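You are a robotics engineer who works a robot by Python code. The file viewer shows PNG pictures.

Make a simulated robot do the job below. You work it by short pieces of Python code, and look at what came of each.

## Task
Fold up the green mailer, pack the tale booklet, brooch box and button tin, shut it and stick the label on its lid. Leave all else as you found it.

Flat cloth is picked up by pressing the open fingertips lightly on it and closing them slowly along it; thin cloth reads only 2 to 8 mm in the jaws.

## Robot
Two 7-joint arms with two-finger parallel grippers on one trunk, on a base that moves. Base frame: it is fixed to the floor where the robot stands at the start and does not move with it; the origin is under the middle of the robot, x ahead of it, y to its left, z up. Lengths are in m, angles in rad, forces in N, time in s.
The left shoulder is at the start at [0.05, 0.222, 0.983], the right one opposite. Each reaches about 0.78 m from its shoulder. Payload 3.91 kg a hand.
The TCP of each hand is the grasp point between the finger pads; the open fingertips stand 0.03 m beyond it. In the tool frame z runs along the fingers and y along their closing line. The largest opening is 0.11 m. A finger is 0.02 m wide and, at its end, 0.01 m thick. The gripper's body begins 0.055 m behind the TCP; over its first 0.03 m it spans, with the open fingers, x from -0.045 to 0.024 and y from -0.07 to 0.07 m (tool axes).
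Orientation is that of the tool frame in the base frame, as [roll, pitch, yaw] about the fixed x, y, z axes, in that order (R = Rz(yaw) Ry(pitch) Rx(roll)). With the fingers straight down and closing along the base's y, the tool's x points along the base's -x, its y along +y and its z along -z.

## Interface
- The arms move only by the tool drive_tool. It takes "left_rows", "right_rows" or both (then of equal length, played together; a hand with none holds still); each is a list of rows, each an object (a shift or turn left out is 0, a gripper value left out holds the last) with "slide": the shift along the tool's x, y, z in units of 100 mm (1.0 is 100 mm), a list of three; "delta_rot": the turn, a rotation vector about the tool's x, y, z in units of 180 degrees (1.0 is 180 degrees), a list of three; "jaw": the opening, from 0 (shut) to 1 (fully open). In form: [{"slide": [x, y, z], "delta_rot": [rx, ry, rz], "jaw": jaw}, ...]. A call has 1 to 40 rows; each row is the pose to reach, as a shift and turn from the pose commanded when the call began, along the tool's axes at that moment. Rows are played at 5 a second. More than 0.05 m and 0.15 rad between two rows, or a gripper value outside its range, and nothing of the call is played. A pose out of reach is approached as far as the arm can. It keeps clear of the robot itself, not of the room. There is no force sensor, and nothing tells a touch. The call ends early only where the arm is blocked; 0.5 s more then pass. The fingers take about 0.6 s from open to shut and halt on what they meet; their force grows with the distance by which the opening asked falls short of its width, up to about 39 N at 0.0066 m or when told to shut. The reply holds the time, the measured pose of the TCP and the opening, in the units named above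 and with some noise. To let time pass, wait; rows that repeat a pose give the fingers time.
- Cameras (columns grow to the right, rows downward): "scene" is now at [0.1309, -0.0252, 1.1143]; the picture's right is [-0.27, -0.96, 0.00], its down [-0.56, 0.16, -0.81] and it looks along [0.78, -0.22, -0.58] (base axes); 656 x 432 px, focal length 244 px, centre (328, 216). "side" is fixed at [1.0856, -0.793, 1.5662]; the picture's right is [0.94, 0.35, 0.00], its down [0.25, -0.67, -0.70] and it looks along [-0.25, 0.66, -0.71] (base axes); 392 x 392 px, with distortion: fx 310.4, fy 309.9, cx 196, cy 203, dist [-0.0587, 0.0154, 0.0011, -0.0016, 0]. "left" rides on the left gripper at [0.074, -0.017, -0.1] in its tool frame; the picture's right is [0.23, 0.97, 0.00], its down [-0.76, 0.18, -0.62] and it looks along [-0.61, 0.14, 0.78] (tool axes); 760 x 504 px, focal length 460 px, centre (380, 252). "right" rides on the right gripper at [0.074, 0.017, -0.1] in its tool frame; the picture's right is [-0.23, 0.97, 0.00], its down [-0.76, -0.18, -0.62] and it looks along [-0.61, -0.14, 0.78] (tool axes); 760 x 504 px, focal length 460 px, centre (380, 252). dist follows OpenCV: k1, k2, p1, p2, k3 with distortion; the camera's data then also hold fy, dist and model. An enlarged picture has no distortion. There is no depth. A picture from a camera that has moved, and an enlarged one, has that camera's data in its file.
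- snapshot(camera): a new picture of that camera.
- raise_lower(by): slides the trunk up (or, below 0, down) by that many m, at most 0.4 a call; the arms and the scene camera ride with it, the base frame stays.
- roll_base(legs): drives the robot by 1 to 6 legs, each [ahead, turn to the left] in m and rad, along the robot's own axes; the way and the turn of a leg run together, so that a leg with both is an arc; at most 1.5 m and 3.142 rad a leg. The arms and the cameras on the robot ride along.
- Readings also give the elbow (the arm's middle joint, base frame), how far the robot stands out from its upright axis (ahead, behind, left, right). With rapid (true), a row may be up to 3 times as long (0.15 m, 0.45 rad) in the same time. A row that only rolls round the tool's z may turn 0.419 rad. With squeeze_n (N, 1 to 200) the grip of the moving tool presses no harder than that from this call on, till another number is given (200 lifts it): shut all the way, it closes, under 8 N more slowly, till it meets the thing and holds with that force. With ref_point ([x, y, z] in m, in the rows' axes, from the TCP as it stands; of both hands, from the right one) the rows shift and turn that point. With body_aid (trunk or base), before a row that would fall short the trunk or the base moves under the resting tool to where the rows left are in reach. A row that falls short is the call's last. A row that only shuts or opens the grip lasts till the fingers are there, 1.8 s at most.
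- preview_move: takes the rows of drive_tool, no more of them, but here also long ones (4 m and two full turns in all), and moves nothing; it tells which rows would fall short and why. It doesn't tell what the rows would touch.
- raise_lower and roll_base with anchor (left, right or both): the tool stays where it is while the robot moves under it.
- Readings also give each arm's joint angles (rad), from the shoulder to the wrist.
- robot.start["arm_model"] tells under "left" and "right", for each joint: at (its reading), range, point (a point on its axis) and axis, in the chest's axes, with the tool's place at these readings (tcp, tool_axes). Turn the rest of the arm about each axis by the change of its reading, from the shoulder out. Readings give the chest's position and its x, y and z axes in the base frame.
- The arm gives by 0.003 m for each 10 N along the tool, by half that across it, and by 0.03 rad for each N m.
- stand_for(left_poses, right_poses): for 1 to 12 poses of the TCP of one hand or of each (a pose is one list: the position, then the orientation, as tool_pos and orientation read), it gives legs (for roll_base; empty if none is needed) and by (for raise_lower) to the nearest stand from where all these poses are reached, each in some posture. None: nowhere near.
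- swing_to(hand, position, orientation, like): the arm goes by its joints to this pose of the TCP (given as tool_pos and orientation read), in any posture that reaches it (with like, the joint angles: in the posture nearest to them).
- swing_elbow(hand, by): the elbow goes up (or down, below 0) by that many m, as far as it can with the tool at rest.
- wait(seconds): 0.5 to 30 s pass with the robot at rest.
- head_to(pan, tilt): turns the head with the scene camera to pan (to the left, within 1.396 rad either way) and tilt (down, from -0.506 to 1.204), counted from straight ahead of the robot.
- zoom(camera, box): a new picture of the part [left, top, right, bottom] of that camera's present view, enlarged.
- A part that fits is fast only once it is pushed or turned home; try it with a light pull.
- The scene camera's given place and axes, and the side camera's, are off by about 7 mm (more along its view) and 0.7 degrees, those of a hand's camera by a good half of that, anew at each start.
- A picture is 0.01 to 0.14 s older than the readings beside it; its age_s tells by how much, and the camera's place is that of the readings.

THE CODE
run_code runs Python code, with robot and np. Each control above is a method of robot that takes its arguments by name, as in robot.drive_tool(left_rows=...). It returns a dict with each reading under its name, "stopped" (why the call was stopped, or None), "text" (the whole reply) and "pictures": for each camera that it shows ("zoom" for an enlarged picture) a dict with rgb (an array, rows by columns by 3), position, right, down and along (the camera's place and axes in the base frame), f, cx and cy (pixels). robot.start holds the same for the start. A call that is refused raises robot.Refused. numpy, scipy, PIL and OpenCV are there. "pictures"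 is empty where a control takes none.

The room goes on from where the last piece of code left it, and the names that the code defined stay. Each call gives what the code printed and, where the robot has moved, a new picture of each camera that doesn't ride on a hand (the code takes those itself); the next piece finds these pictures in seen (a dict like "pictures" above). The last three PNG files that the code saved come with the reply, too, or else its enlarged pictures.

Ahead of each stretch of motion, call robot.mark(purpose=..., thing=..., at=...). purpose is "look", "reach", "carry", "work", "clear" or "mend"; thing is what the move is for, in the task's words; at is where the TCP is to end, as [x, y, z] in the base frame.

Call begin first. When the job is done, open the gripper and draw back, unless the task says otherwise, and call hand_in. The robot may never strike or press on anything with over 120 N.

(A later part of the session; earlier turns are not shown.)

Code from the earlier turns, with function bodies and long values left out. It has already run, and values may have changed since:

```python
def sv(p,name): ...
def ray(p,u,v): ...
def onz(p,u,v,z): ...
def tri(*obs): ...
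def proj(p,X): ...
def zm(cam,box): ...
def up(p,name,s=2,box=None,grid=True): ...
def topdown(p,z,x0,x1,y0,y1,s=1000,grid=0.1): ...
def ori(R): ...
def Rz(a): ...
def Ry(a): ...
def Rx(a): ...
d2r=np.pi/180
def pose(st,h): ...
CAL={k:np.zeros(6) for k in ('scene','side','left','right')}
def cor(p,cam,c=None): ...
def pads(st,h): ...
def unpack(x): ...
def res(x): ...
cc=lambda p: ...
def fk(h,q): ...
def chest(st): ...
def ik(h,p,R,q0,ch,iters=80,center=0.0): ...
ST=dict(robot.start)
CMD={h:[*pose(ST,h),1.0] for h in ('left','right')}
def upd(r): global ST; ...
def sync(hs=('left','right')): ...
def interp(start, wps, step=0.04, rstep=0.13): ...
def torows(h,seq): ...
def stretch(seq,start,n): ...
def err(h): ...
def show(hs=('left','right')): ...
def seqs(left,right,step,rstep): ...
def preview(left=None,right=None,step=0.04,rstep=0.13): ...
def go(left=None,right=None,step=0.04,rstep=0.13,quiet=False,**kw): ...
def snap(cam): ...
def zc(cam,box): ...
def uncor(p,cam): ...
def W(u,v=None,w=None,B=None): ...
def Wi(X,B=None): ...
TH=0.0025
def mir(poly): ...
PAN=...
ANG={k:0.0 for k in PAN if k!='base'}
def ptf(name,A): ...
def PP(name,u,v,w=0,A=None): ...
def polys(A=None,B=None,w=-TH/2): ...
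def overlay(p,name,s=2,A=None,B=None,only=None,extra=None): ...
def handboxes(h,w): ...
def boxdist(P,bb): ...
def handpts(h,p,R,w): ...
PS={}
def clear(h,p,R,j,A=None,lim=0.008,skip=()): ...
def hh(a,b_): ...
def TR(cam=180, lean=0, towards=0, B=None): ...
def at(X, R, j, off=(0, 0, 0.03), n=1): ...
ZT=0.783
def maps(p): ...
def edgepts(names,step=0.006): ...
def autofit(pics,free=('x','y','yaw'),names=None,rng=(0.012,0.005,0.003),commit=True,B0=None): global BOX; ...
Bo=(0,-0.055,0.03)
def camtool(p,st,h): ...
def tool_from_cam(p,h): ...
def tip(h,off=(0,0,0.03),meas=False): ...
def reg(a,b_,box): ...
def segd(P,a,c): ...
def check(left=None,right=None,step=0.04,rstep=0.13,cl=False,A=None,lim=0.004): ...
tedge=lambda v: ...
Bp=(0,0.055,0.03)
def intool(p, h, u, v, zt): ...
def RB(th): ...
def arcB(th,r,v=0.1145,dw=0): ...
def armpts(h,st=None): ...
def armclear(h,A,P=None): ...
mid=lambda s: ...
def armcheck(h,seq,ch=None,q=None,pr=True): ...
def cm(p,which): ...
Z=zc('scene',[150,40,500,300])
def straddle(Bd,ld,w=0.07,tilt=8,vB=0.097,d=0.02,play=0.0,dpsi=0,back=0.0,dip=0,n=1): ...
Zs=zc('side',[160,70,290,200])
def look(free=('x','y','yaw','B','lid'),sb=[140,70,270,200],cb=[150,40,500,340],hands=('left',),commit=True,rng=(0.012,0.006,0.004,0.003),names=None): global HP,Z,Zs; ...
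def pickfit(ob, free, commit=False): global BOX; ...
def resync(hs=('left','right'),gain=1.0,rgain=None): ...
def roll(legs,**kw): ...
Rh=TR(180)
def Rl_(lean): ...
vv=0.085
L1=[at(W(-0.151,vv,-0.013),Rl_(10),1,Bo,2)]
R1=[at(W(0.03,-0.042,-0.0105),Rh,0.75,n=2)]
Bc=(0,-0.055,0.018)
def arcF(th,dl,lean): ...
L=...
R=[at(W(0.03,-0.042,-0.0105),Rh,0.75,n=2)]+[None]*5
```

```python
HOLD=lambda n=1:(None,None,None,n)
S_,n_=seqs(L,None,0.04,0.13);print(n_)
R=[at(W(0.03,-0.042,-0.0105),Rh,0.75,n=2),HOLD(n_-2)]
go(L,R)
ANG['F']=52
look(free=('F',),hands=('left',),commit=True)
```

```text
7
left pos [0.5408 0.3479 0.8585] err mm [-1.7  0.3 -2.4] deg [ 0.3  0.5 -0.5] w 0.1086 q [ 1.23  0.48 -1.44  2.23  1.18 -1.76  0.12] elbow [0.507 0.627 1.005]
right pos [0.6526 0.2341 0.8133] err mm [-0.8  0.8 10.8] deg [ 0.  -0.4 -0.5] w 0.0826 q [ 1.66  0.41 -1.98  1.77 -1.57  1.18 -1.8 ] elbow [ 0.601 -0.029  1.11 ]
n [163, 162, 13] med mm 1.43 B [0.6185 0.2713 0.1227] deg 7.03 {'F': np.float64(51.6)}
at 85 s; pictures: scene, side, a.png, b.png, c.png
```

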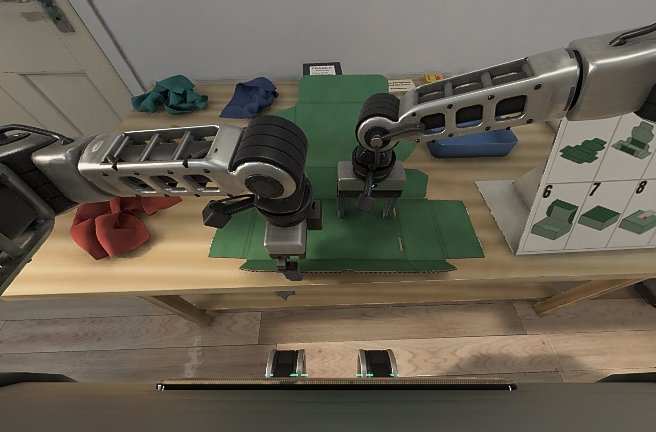

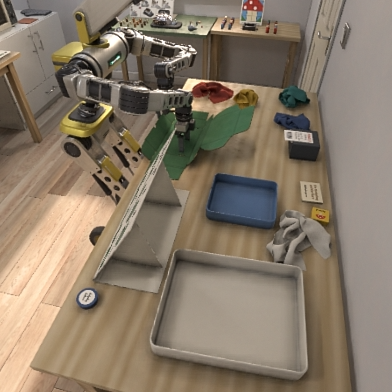

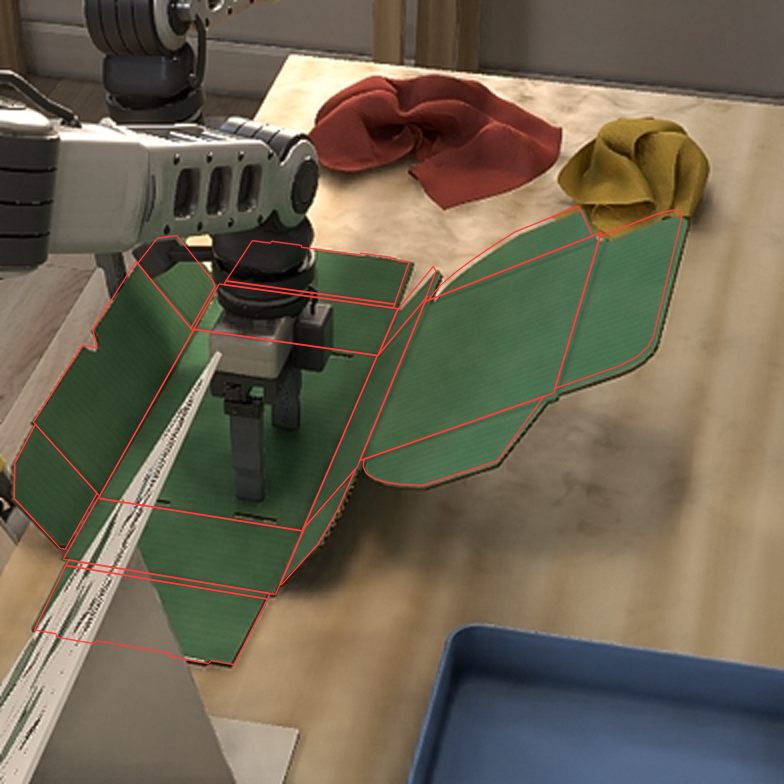

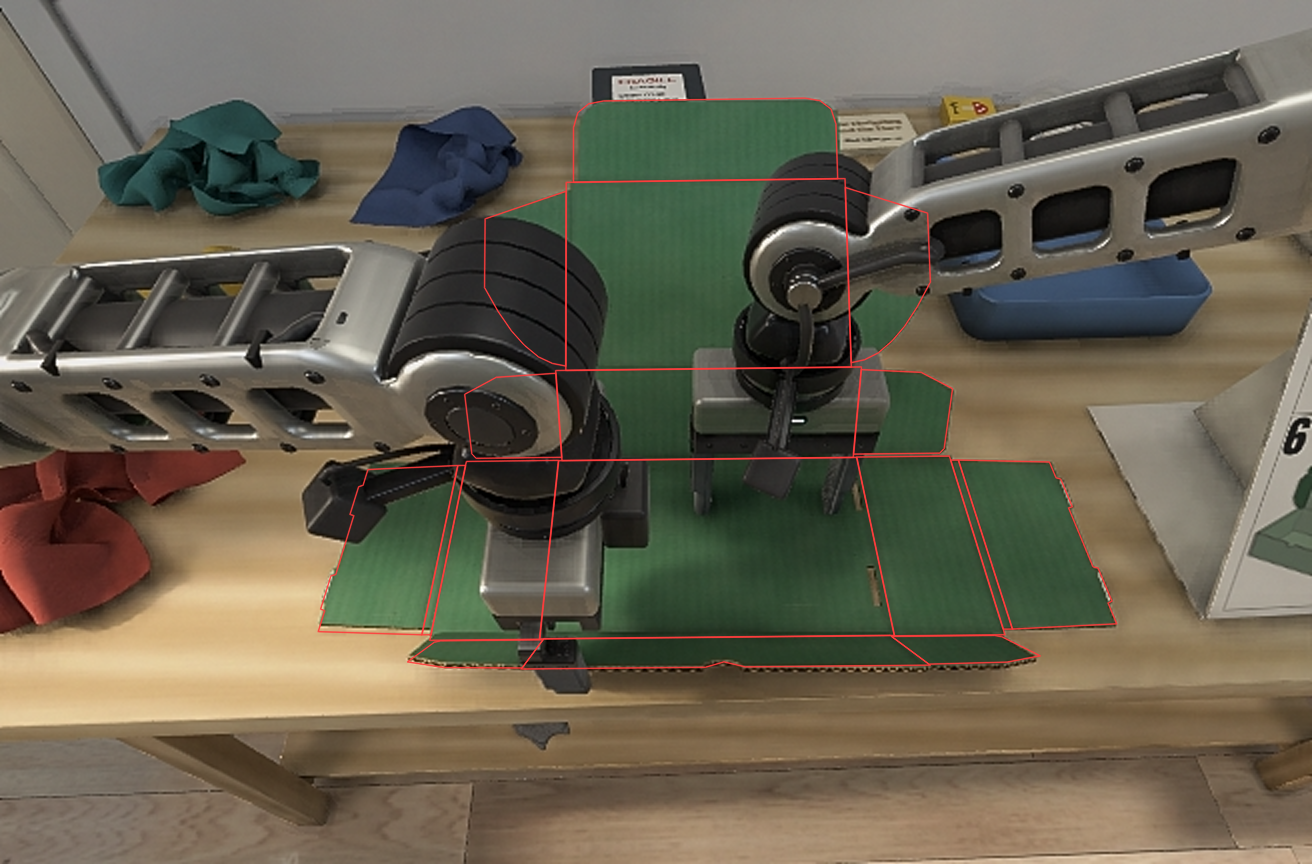

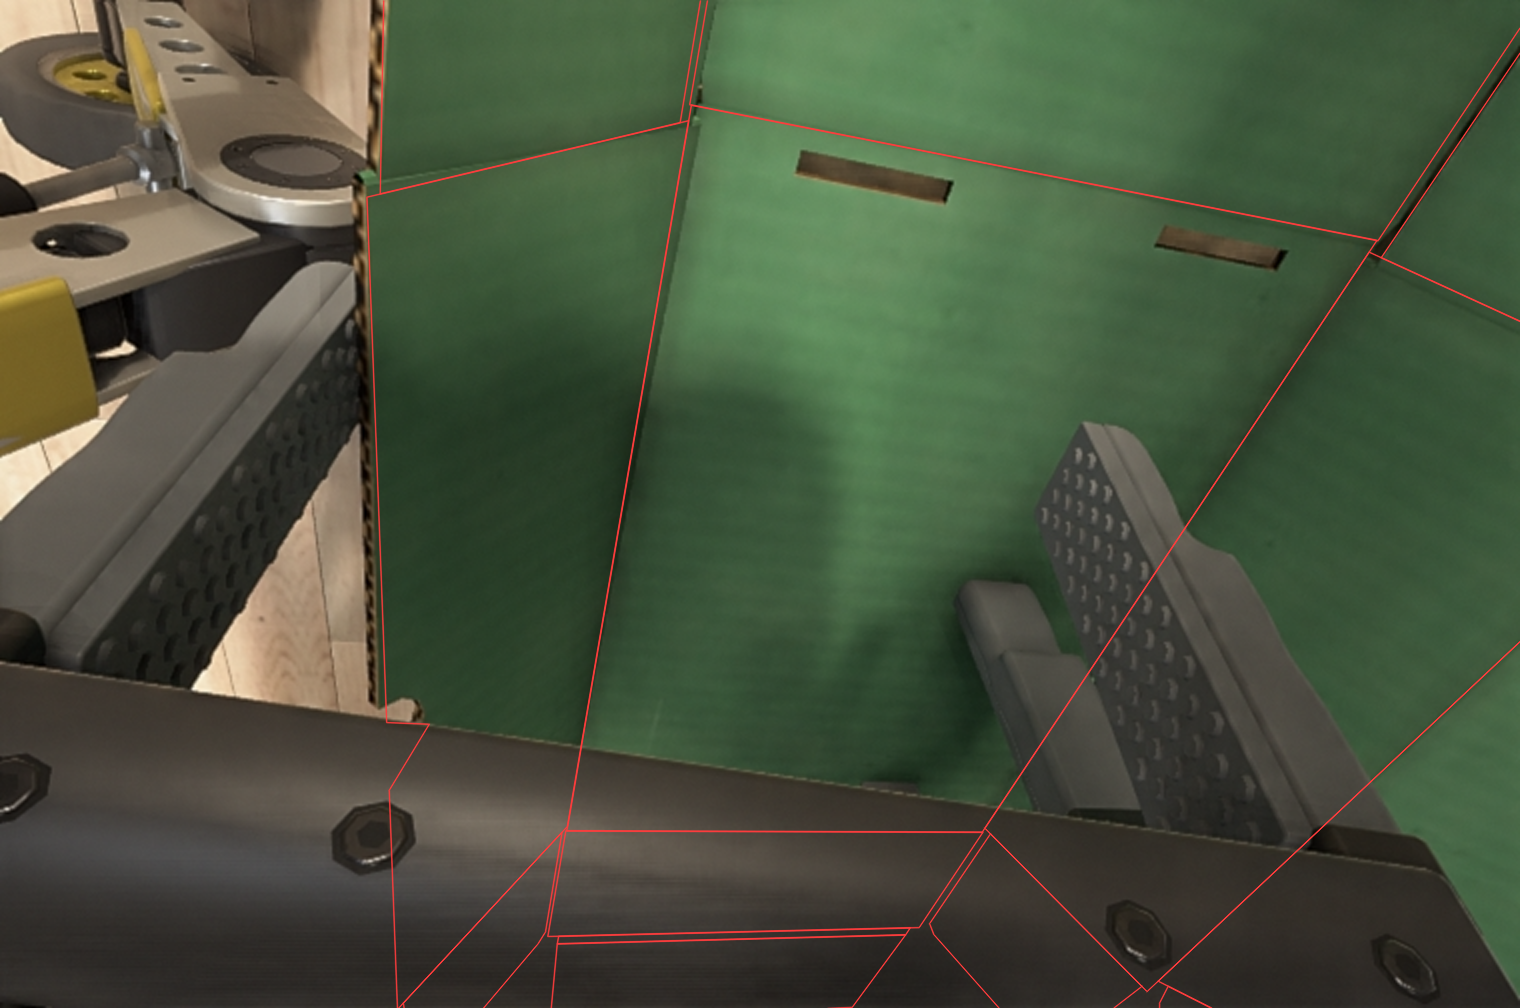

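```python
def ovF(th,r=0.056,lean=4,v=vv): return at(W(-0.075-r*np.cos(th*d2r)-0.0013*np.sin(th*d2r),v,-0.00125+r*np.sin(th*d2r)-0.0013*np.cos(th*d2r)),Rl_(lean),1,Bo)
L=[arcF(68,0.002,7),ovF(90,0.056,5),ovF(110),ovF(126),ovF(140,0.055),ovF(140,0.055),ovF(115,0.056),ovF(88,0.054,5,0.095),at(W(-0.098,0.125,0.045),Rl_(6),1,Bo),at(W(-0.100,0.160,0.032),Rl_(6),1,Bo)]
check(L,None,cl=False)
for w,a in zip(L,[68,90,110,126,140,140,115,88,77,77]): print(a,clear('left',*w[:3],A={'F':a},lim=0.008),clear('right',*CMD['right'],A={'F':a},lim=0.008,skip=('base',)))
```

```text
left ik err 0.0000 board: arm 0.355 hand 0.355  joint margin 0.24  things 0.053 q [ 1.2   0.77 -1.4   2.27  1.21 -1.66 -0.11] elbow [0.449 0.698 1.016]
hand-hand (17.0, 'body')
10 rows: every row is in reach
68 [('F', 'tip-', -2.2)] []
90 [('F', 'tip-', 0.4)] []
110 [('F', 'tip-', 0.4)] []
126 [('F', 'tip-', 0.4)] []
140 [('F', 'tip-', 0.0)] []
140 [('F', 'tip-', 0.0)] []
115 [('F', 'tip-', 0.4)] []
88 [('F', 'tip-', 0.1), ('eFL', 'tip-', 6.4)] []
77 [] []
77 [] []
at 85 s; pictures: scene, side
```

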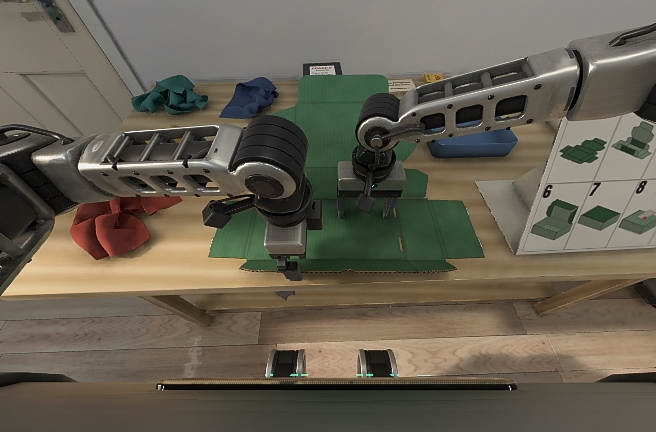

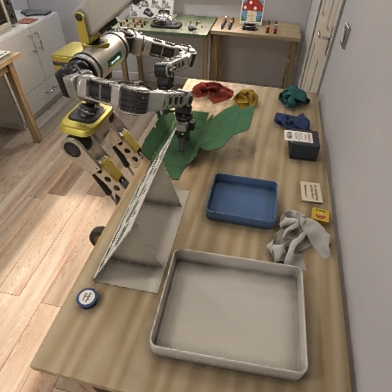

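```python
robot.mark(purpose='work',thing='green mailer (front wall)',at=L[4][0].tolist())
go(L,None)
ANG['F']=76
look(free=('x','y','yaw','F','B','lid'),hands=('left',),commit=True)
```

```text
left pos [0.5513 0.4236 0.8511] err mm [ 0.5 -0.6  0.5] deg [-0.1 -0.  -0.1] w 0.1079 q [ 1.2   0.77 -1.4   2.28  1.21 -1.66 -0.1 ] elbow [0.452 0.698 1.017]
n [218, 229, 11] med mm 0.77 B [0.6211 0.2731 0.1046] deg 5.99 {'F': np.float64(65.2), 'B': np.float64(56.9), 'lid': np.float64(-27.1)}
at 88 s; pictures: scene, side, a.png, b.png, c.png
```

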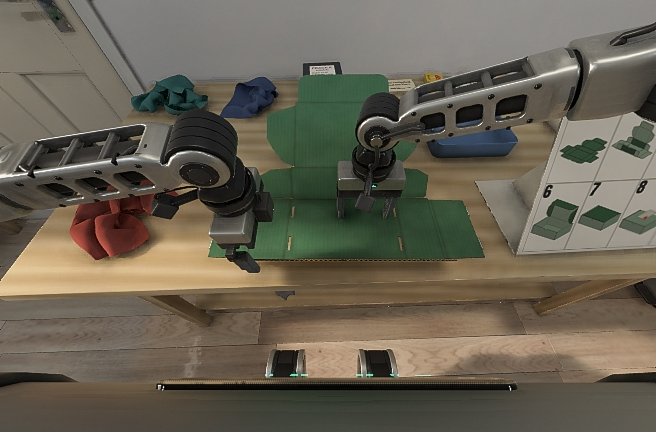

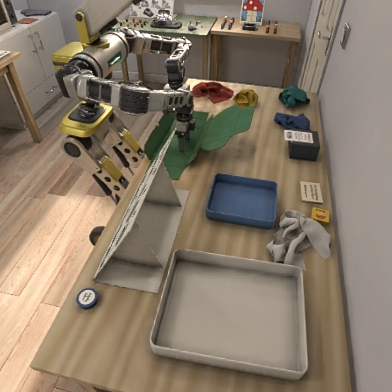

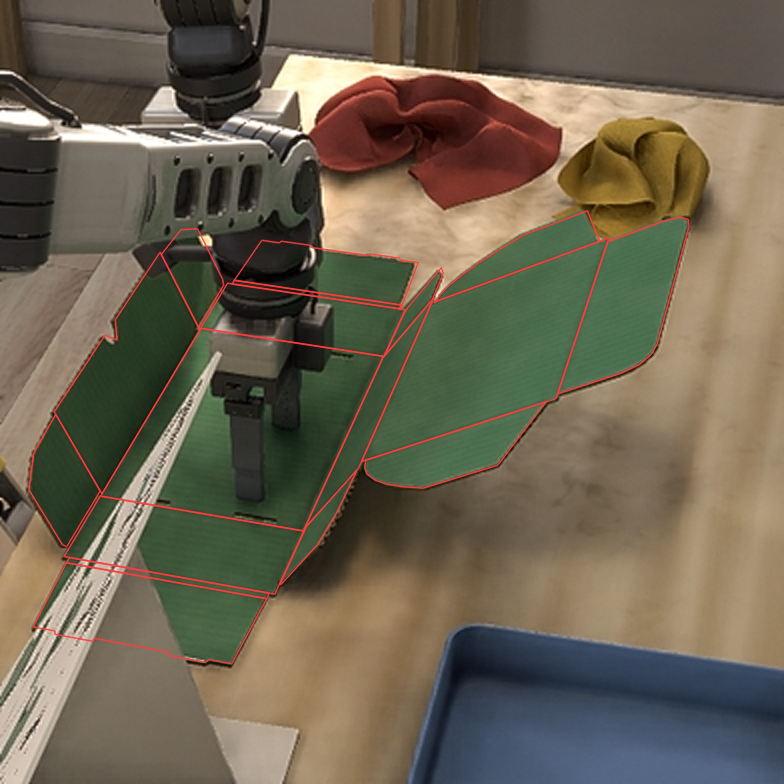

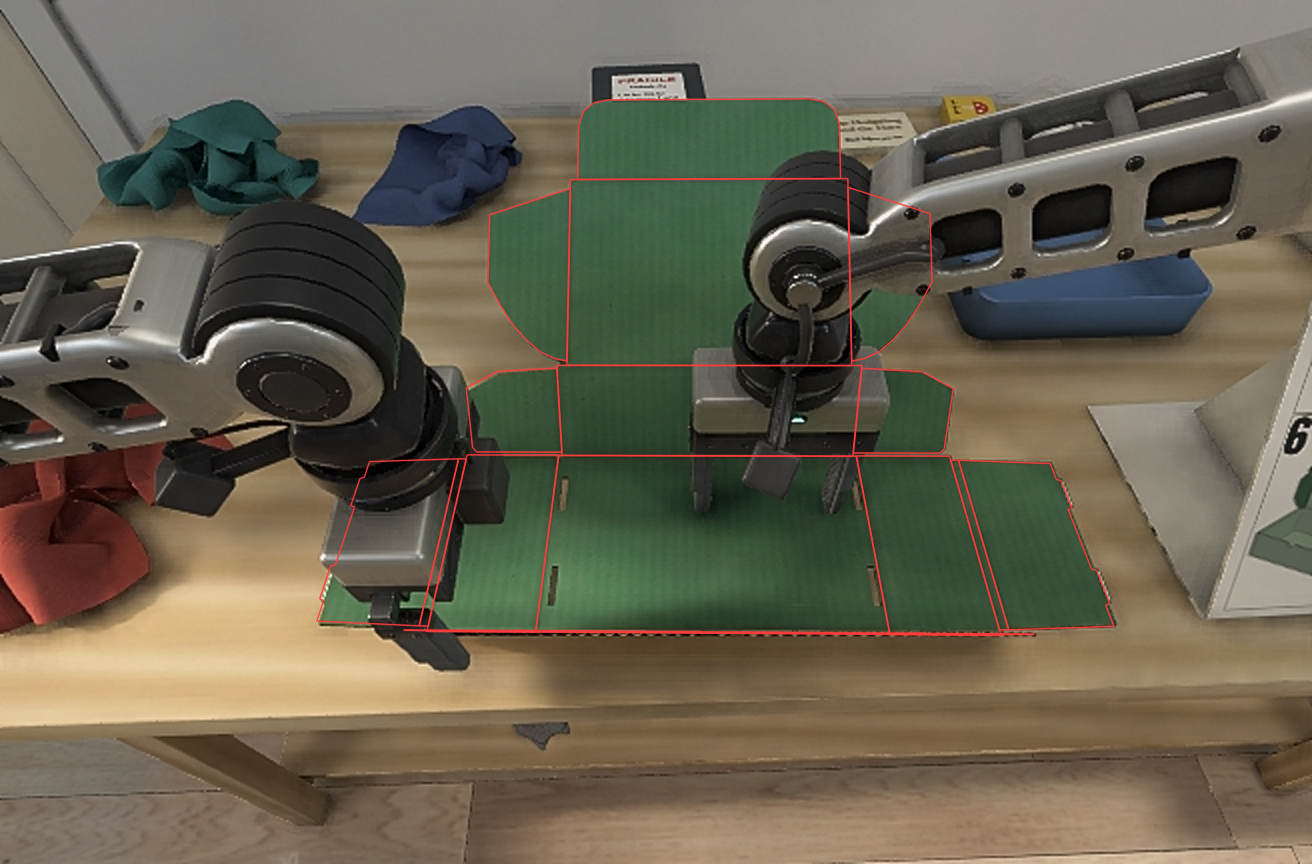

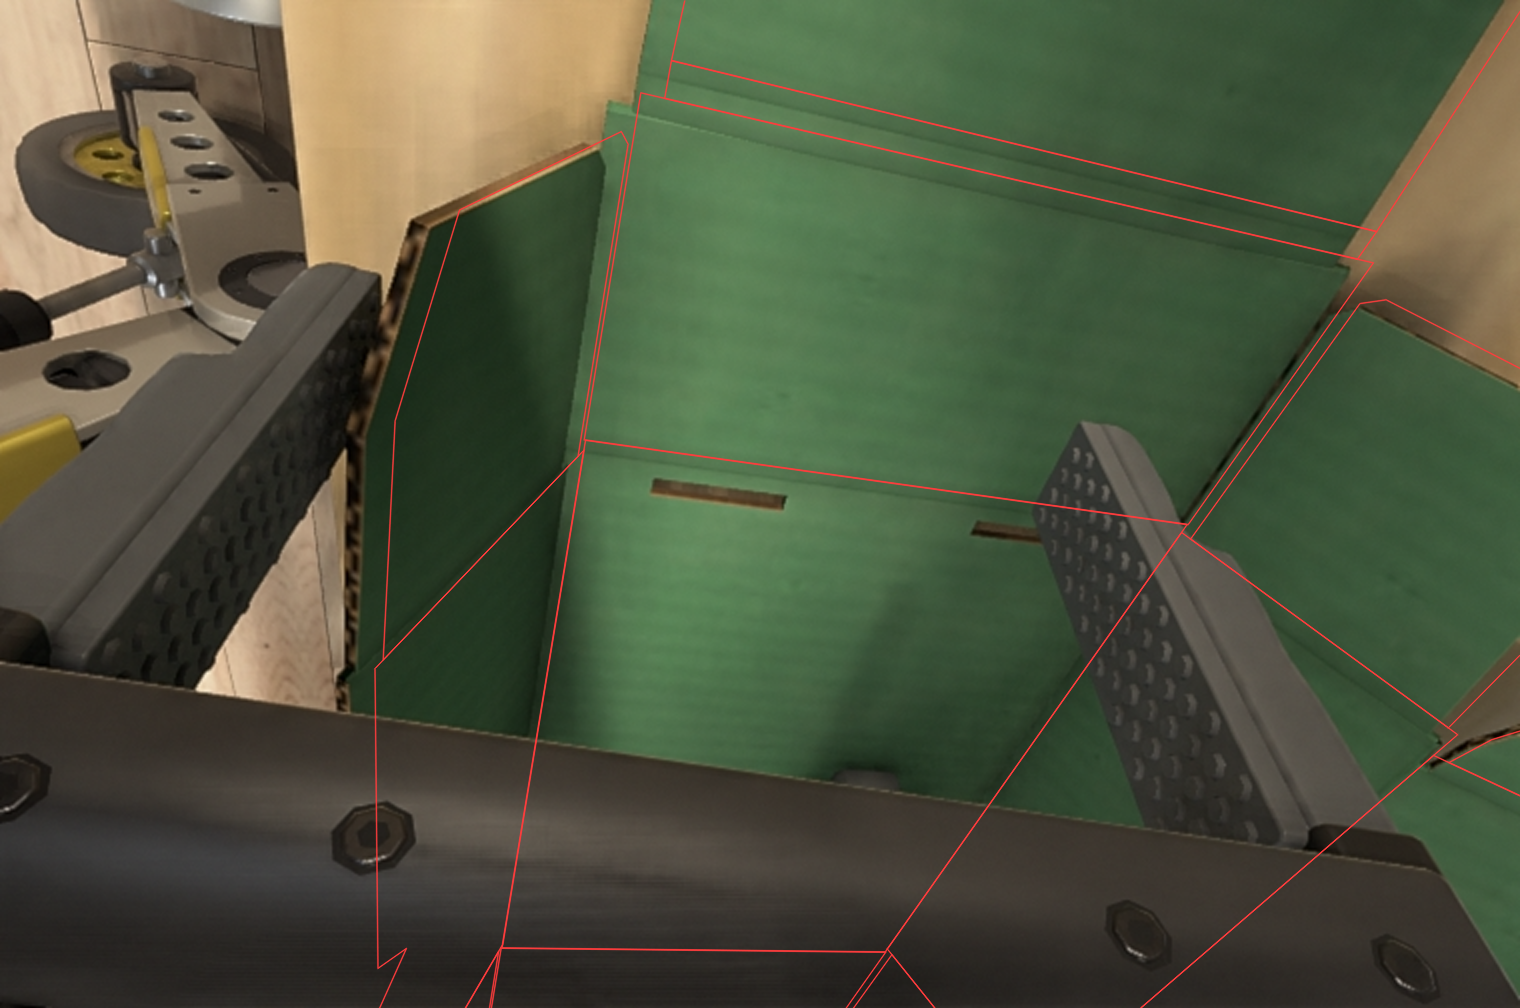

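```python
print(CAL)
Za=zc('scene',[195,160,305,270]);Zb=zc('side',[165,100,230,165])
overlay(Za,'a.png',2);overlay(Zb,'b.png',3)
Hr=snap('right');overlay(Hr,'c.png',2)
```

```text
{'scene': array([-0.0039, -0.0088,  0.0064, -0.0006,  0.0026, -0.0098]), 'side': array([-0.0047,  0.0003, -0.0117,  0.0076, -0.002 , -0.0019]), 'left': array([-0.0007,  0.0034, -0.0026,  0.0006, -0.006 ,  0.0024]), 'right': array([ 0.0014,  0.0002, -0.0042, -0.0016,  0.0022,  0.0059])}
at 88 s; pictures: a.png, b.png, c.png
```

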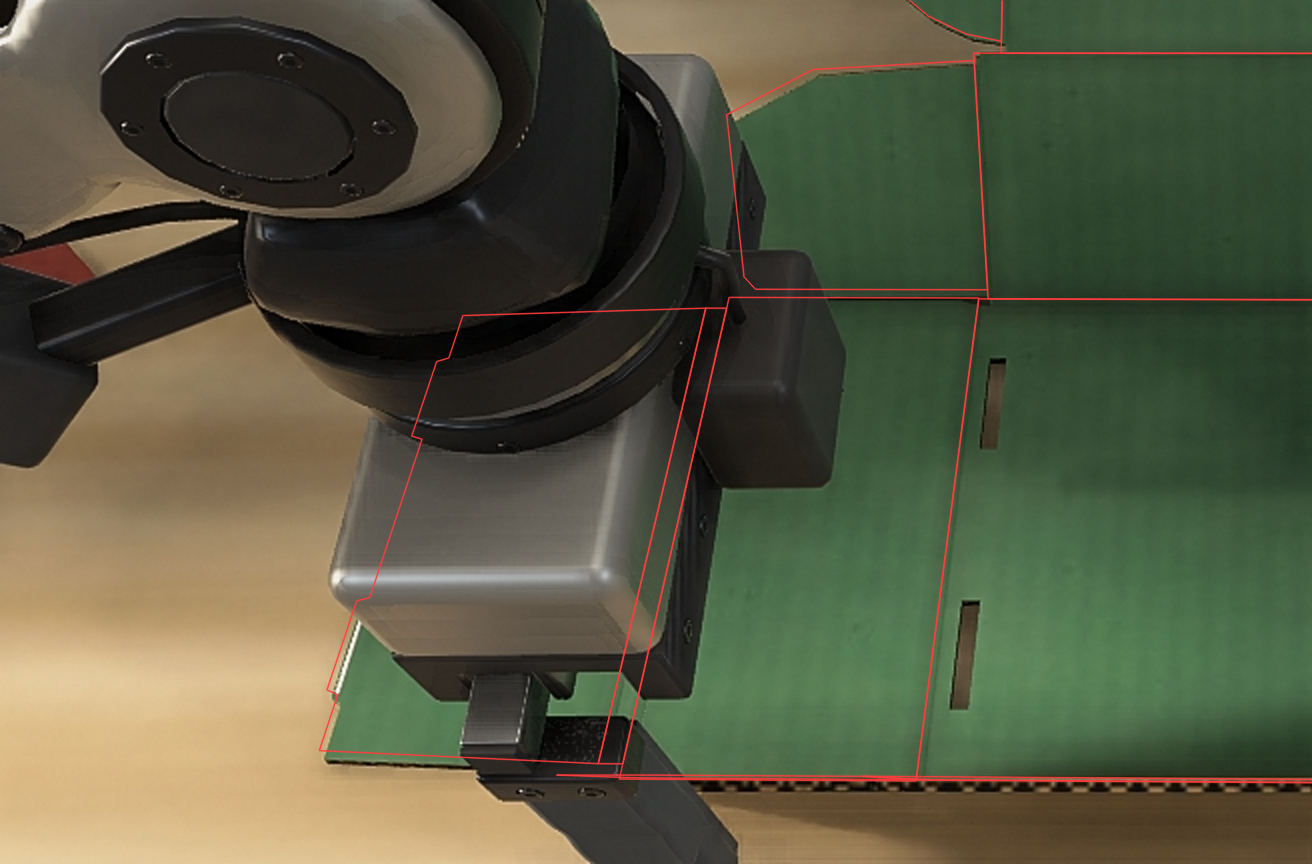

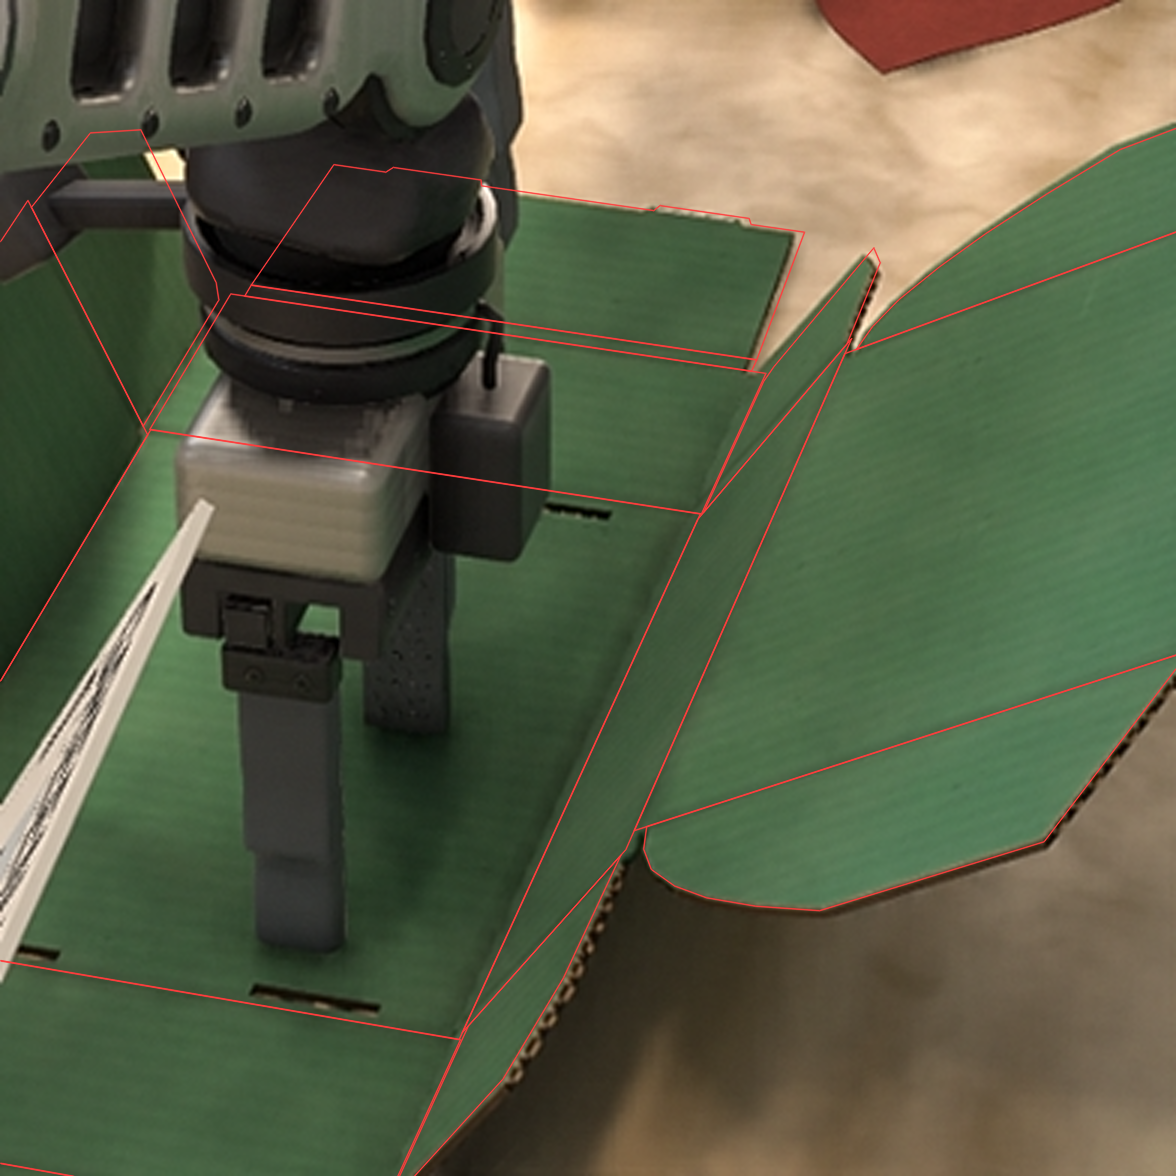

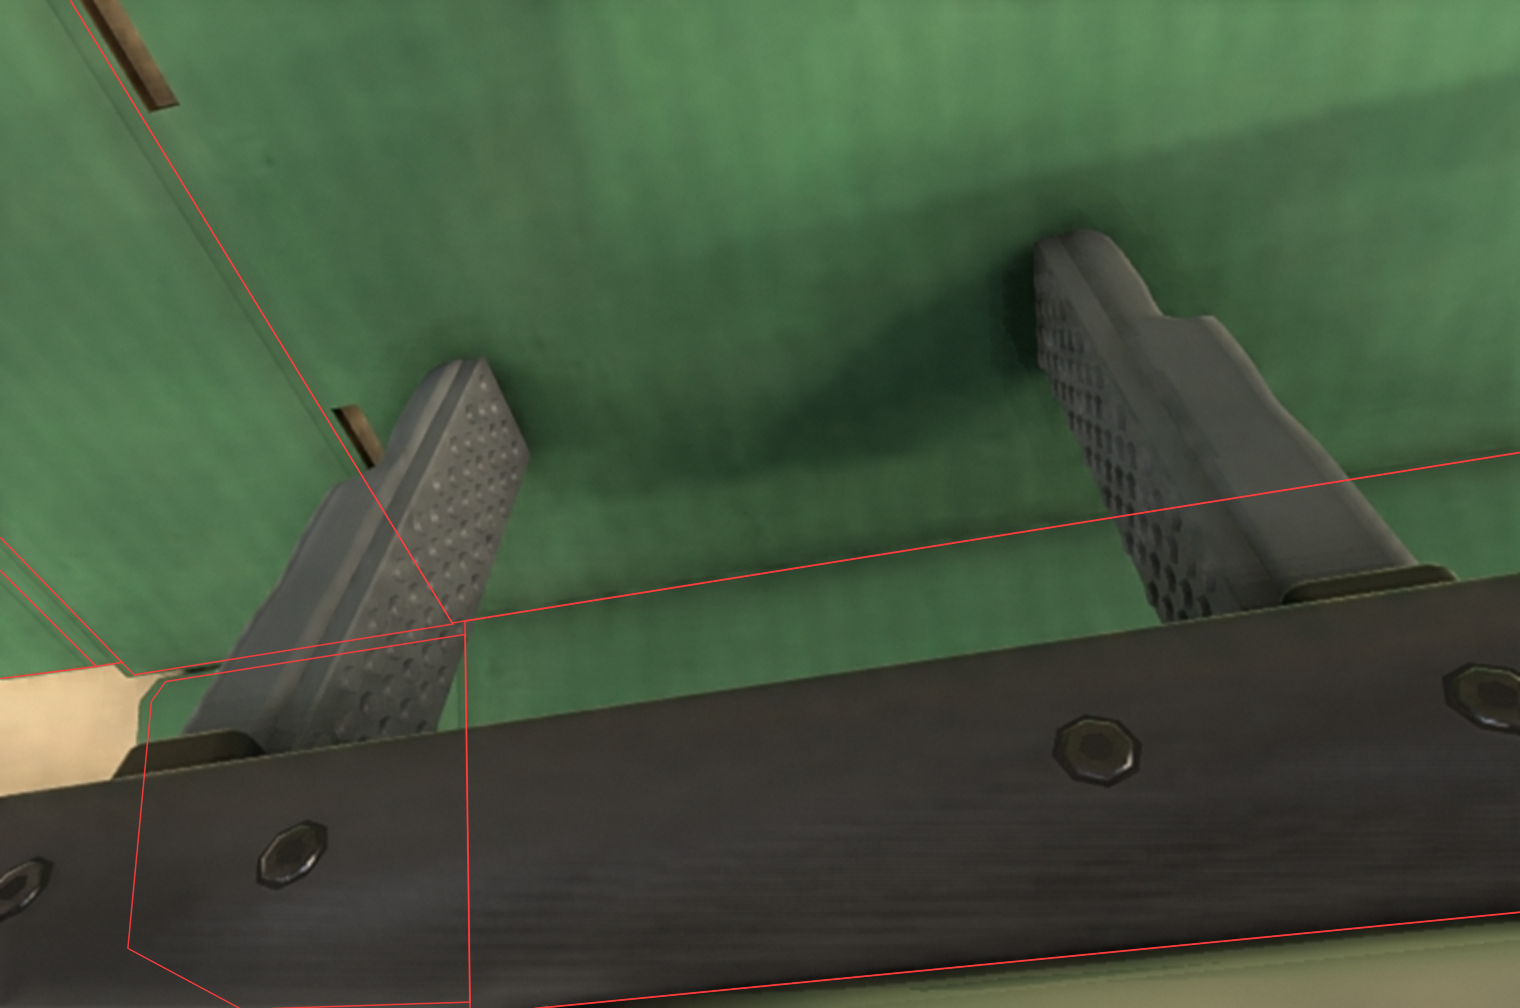

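```python
FLAT=['SL','IL','SR','IR']
B1,_=autofit([Zs,Z,Za,Zb],free=('x','y','yaw'),names=FLAT,commit=False,rng=(0.006,0.004,0.003))
B2,_=autofit([HP['left'],Hr],free=('x','y','yaw'),names=FLAT,commit=False,rng=(0.008,0.004,0.003))
ob=[(HP['left'],609,101,'SL',-0.0753,0.1875),(HP['left'],1351,267,'SL',0.0753,0.1875),(Hr,126,677,'SR',0.0753,-0.1875)]
B3,_=pickfit(ob,('x','y','yaw'))
for q in [(654,478),(787,496),(783,510),(651,494),(974,521),(971,535)]: print(Wi(onz(HP['left'],q[0]/2,q[1]/2,ZT),B3).round(4))
for q in [(150,111),(180,103),(331,408),(357,404)]: print(Wi(onz(Hr,q[0]/2,q[1]/2,ZT),B3).round(4))
```

```text
n [45, 85, 17, 19] med mm 1.39 B [0.6201 0.2731 0.1098] deg 6.29 {}
n [9, 6] med mm 0.11 B [0.6175 0.2749 0.1151] deg 6.6 {}
res mm [ 0.2  0.7 -0.1 -0.5  0.1 -0.6] [0.619  0.2706 0.1157] {}
[-0.0554  0.1117  0.    ]
[-0.0247  0.1113  0.    ]
[-0.0245  0.1071  0.    ]
[-0.0553  0.1071  0.    ]
[0.0224 0.1107 0.    ]
[0.0234 0.1063 0.    ]
[-0.0232 -0.1108  0.    ]
[-0.0232 -0.1063  0.    ]
[ 0.0242 -0.1111  0.    ]
[ 0.0244 -0.1066  0.    ]
at 88 s; pictures: none, as the robot has not moved
```

```python
BOX=B3
ob=[(HP['left'],420,224,'eFL',-0.128,0.1825),(HP['left'],593,146,'eFL',-0.0814,0.1825),(HP['left'],358,432,'eFL',-0.1405,0.1575),(HP['left'],344,680,'F',-0.145,0.113)]
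pickfit(ob,('F','eFL'),commit=True)
autofit([Zs,Z,Zb],free=('B','lid'),commit=True,rng=(0.006,0.004,0.003))
print(clear('left',*pose(ST,'left'),1.0))
overlay(HP['left'],'c.png',2)
up(zc('left',[100,80,300,380]),'a.png',1)
```

```text
res mm [-0.1  0.4  0.  -0.2 -0.1  0.4  0.1 -0.3] [0.619  0.2706 0.1157] {'F': 64.5, 'eFL': 0.4}
n [220, 205, 87] med mm 1.41 B [0.619  0.2706 0.1157] deg 6.63 {'B': np.float64(55.2), 'lid': np.float64(-25.2)}
[('eFL', 'tip-', -0.3), ('eFL', 'fin-', -0.7)]
at 88 s; pictures: c.png, a.png
```

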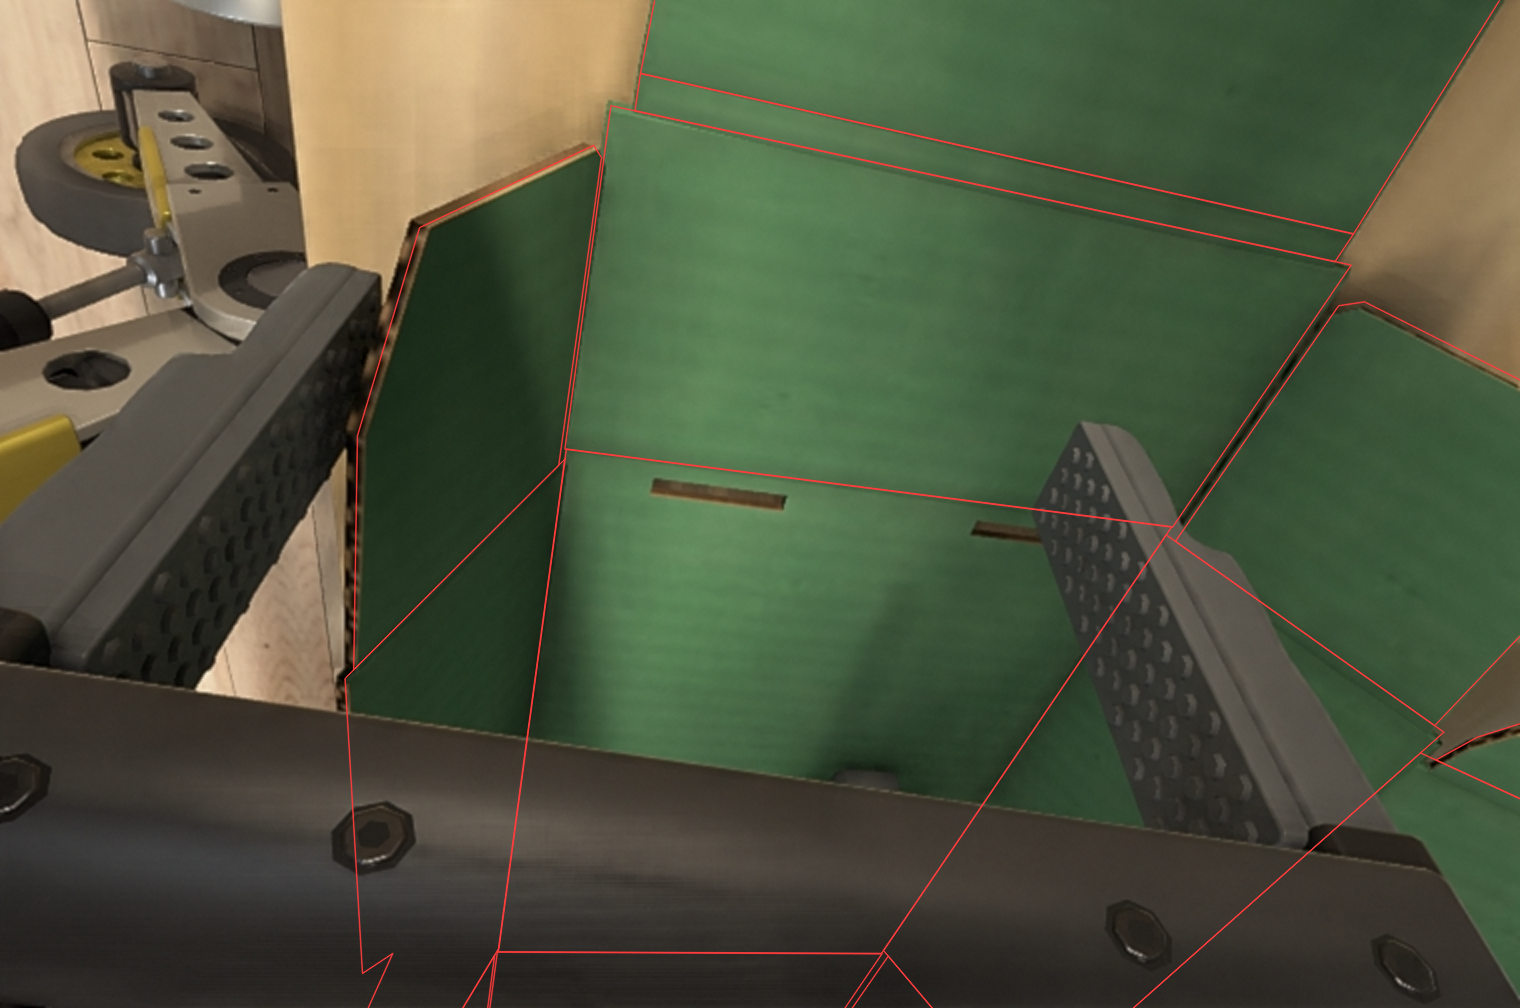

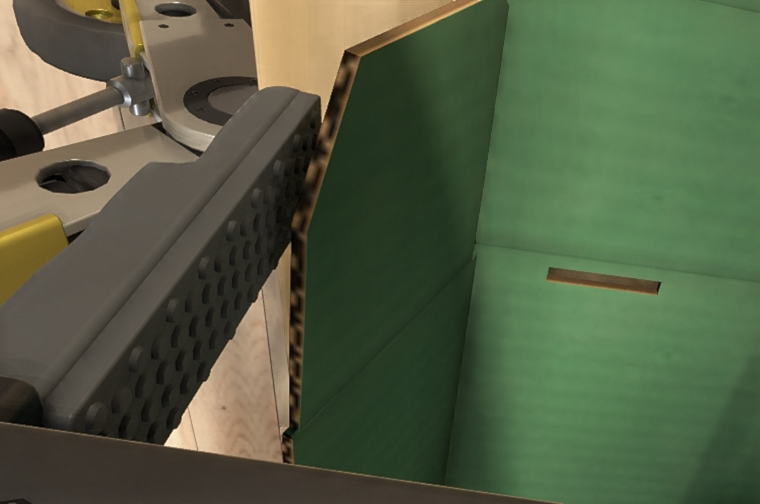

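```python
def pdist(h,p,R,j,k,A,parts=None):
    A={**ANG,**A};Rk,t=ptf(k,A);Q=(W(PS[k]@Rk.T+t)-p)@R;bx=handboxes(h,j*0.11)
    return min(boxdist(Q,bb).min()-TH/2 for n,bb in bx.items() if parts is None or n in parts)
def touch(h,k,pt,A,R,j,off,wt,parts,d0=0.03,gap=0.0):
    # tool point off at height wt, coming along the panel's outer normal (level) to the material point pt
    A={**ANG,**A};Rk,t=ptf(k,A);X=Rk@np.r_[pt,-TH/2]+t;n=-Rk[:,2].copy();n[2]=0;n/=np.linalg.norm(n)
    d=d0
    while d>-0.04:
        Y=X+n*d;Y[2]=wt;w=at(W(Y),R,j,off)
        if pdist(h,*w[:3],k,A,parts)<=gap+0.0003: return w
        d-=0.0005
    print('no touch');return w
Bf=(0,-0.060,0.03)
LF=[];AF=[]
for ph,Fa in [(15,70),(38,74),(62,74),(86,72),(108,68),(128,64)]:
    A={'F':Fa,'eFL':ph};w=touch('left','eFL',(-0.125,0.113+0.046),A,Rl_(6),1,Bf,0.032,('tip-','fin-'));LF.append(w);AF.append(A)
    print(ph,Wi(w[0]+w[1]@np.array(Bf)).round(4),clear('left',*w[:3],A=A,lim=0.01))
LB=[];AB=[]
for ph,Ba in [(0,55),(12,62),(35,67),(60,68),(85,65),(108,60),(128,55)]:
    A={'B':Ba,'eBL':ph,'eFL':65};w=touch('left','eBL',(0.128,0.113+0.048),A,Rl_(6),0,(0,0,0.03),0.04,('tip-','fin-','tip+','fin+'),gap=0.004 if ph==0 else 0);LB.append(w);AB.append(A)
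    print(ph,Wi(w[0]+w[1]@np.array((0,0,0.03))).round(4),clear('left',*w[:3],A=A,lim=0.015))
```

```text
15 [-0.091   0.1603  0.032 ] [('eFL', 'tip-', 2.2), ('eFL', 'fin-', -0.2)]
38 [-0.0705  0.1565  0.032 ] [('eFL', 'tip-', 1.3), ('eFL', 'fin-', 0.0)]
62 [-0.0554  0.1457  0.032 ] [('eFL', 'tip-', 1.8), ('eFL', 'fin-', -0.1)]
86 [-0.0476  0.1282  0.032 ] [('eFL', 'tip-', 0.3), ('eFL', 'fin-', 0.0)]
108 [-0.0486  0.1141  0.032 ] [('eFL', 'tip-', 0.2), ('eFL', 'fin-', 0.2)]
128 [-0.0534  0.1002  0.032 ] [('eFL', 'tip-', 0.1), ('eFL', 'fin-', 0.3)]
0 [0.1299 0.161  0.04  ] [('eBL', 'tip+', 14.4), ('eBL', 'tip-', 4.0), ('eBL', 'fin-', 9.3), ('DL', 'tip+', 6.6), ('DL', 'fin+', 1.8), ('DL', 'tip-', 12.5), ('DL', 'fin-', 12.3)]
12 [0.112 0.165 0.04 ] [('eBL', 'tip+', 10.2), ('eBL', 'fin+', 10.6), ('eBL', 'tip-', -0.1), ('eBL', 'fin-', 1.4), ('DL', 'fin+', 10.5)]
35 [0.0907 0.1678 0.04  ] [('eBL', 'tip+', 12.8), ('eBL', 'fin+', 11.8), ('eBL', 'tip-', 5.6), ('eBL', 'fin-', -0.1)]
60 [0.0662 0.1555 0.04  ] [('eBL', 'tip+', 9.0), ('eBL', 'fin+', 7.0), ('eBL', 'tip-', 4.2), ('eBL', 'fin-', 0.2)]
85 [0.0551 0.1306 0.04  ] [('eBL', 'tip+', 2.0), ('eBL', 'fin+', 1.1), ('eBL', 'tip-', 1.1), ('eBL', 'fin-', -0.0)]
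108 [0.0571 0.1155 0.04  ] [('eBL', 'tip+', 0.0), ('eBL', 'fin+', 3.2), ('eBL', 'tip-', 2.9), ('eBL', 'fin-', 6.9)]
128 [0.0617 0.1032 0.04  ] [('eBL', 'tip+', 0.0), ('eBL', 'fin+', 7.2), ('eBL', 'tip-', 4.3), ('eBL', 'fin-', 14.5)]
at 88 s; pictures: none, as the robot has not moved
```

```python
T0=(0,0,0.03)
R6=Rl_(6)
LF=[at(W(u,v,0.032),R6,1,Bf) for u,v in [(-0.089,0.160),(-0.069,0.157),(-0.053,0.146),(-0.045,0.129),(-0.044,0.112),(-0.048,0.097),(-0.049,0.095)]]
LM=[at(W(0.014,0.125,0.040),R6,0.9,T0),at(W(0.022,0.160,0.042),R6,0.6,T0),at(W(0.050,0.192,0.042),R6,0.3,T0),at(W(0.088,0.206,0.042),R6,0.0,T0),at(W(0.121,0.200,0.041),R6,0,T0),at(W(0.128,0.178,0.040),R6,0,T0)]
LB=[at(W(u,v,0.040),R6,0,T0) for u,v in [(0.114,0.169),(0.092,0.167),(0.068,0.156),(0.053,0.134),(0.049,0.114),(0.053,0.098),(0.054,0.096)]]
LO=[at(W(0.040,0.125,0.045),R6,0,T0),at(W(0.015,0.158,0.055),R6,0.1,T0)]
for w in LM: print(clear('left',*w[:3],A={'eFL':65,'F':63},lim=0.012))
for w in LO: print(clear('left',*w[:3],A={'eFL':65,'F':63,'eBL':65},lim=0.012))
check(LF+LM+LB+LO,None)
```

```text
[('eFL', 'tip-', -2.6), ('eFL', 'fin-', -0.7)]
[('eFL', 'tip-', 6.3), ('eFL', 'fin-', 8.3)]
[]
[]
[('eBL', 'tip-', 7.4)]
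[('eBL', 'tip-', 5.4)]
[('eBL', 'tip+', -0.5), ('eBL', 'fin+', 3.8), ('eBL', 'tip-', 1.7), ('eBL', 'fin-', 9.7)]
[('eBL', 'tip+', 6.9)]
left ik err 0.0000 board: arm 0.361 hand 0.364  joint margin 0.30  things 0.017 q [ 1.27  0.71 -1.36  2.05  1.27 -1.66 -0.28] elbow [0.467 0.685 1.028]
hand-hand (26.1, 'body')
25 rows: every row is in reach
at 88 s; pictures: scene, side
```

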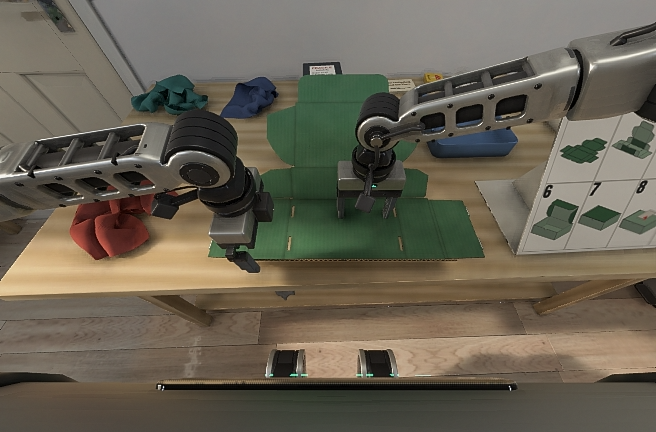

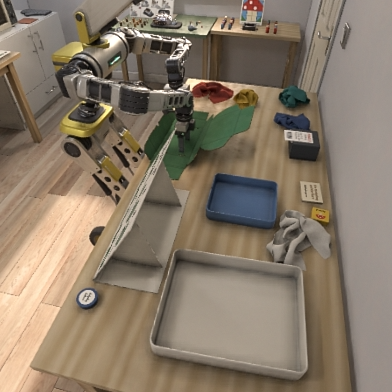

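```python
robot.mark(purpose='work',thing='green mailer (left front ear)',at=LF[-1][0].tolist())
go(LF+LM,None)
ANG.update(eFL=63,F=63)
look(free=(),hands=('left',))
```

```text
left pos [0.7264 0.463  0.8529] err mm [4.  1.1 0.1] deg [ 0.   0.1 -0.3] w 0.0 q [ 1.31  0.58 -1.36  1.54  1.26 -1.57 -0.64] elbow [0.496 0.656 1.029]
at 91 s; pictures: scene, side, a.png, b.png, c.png
```

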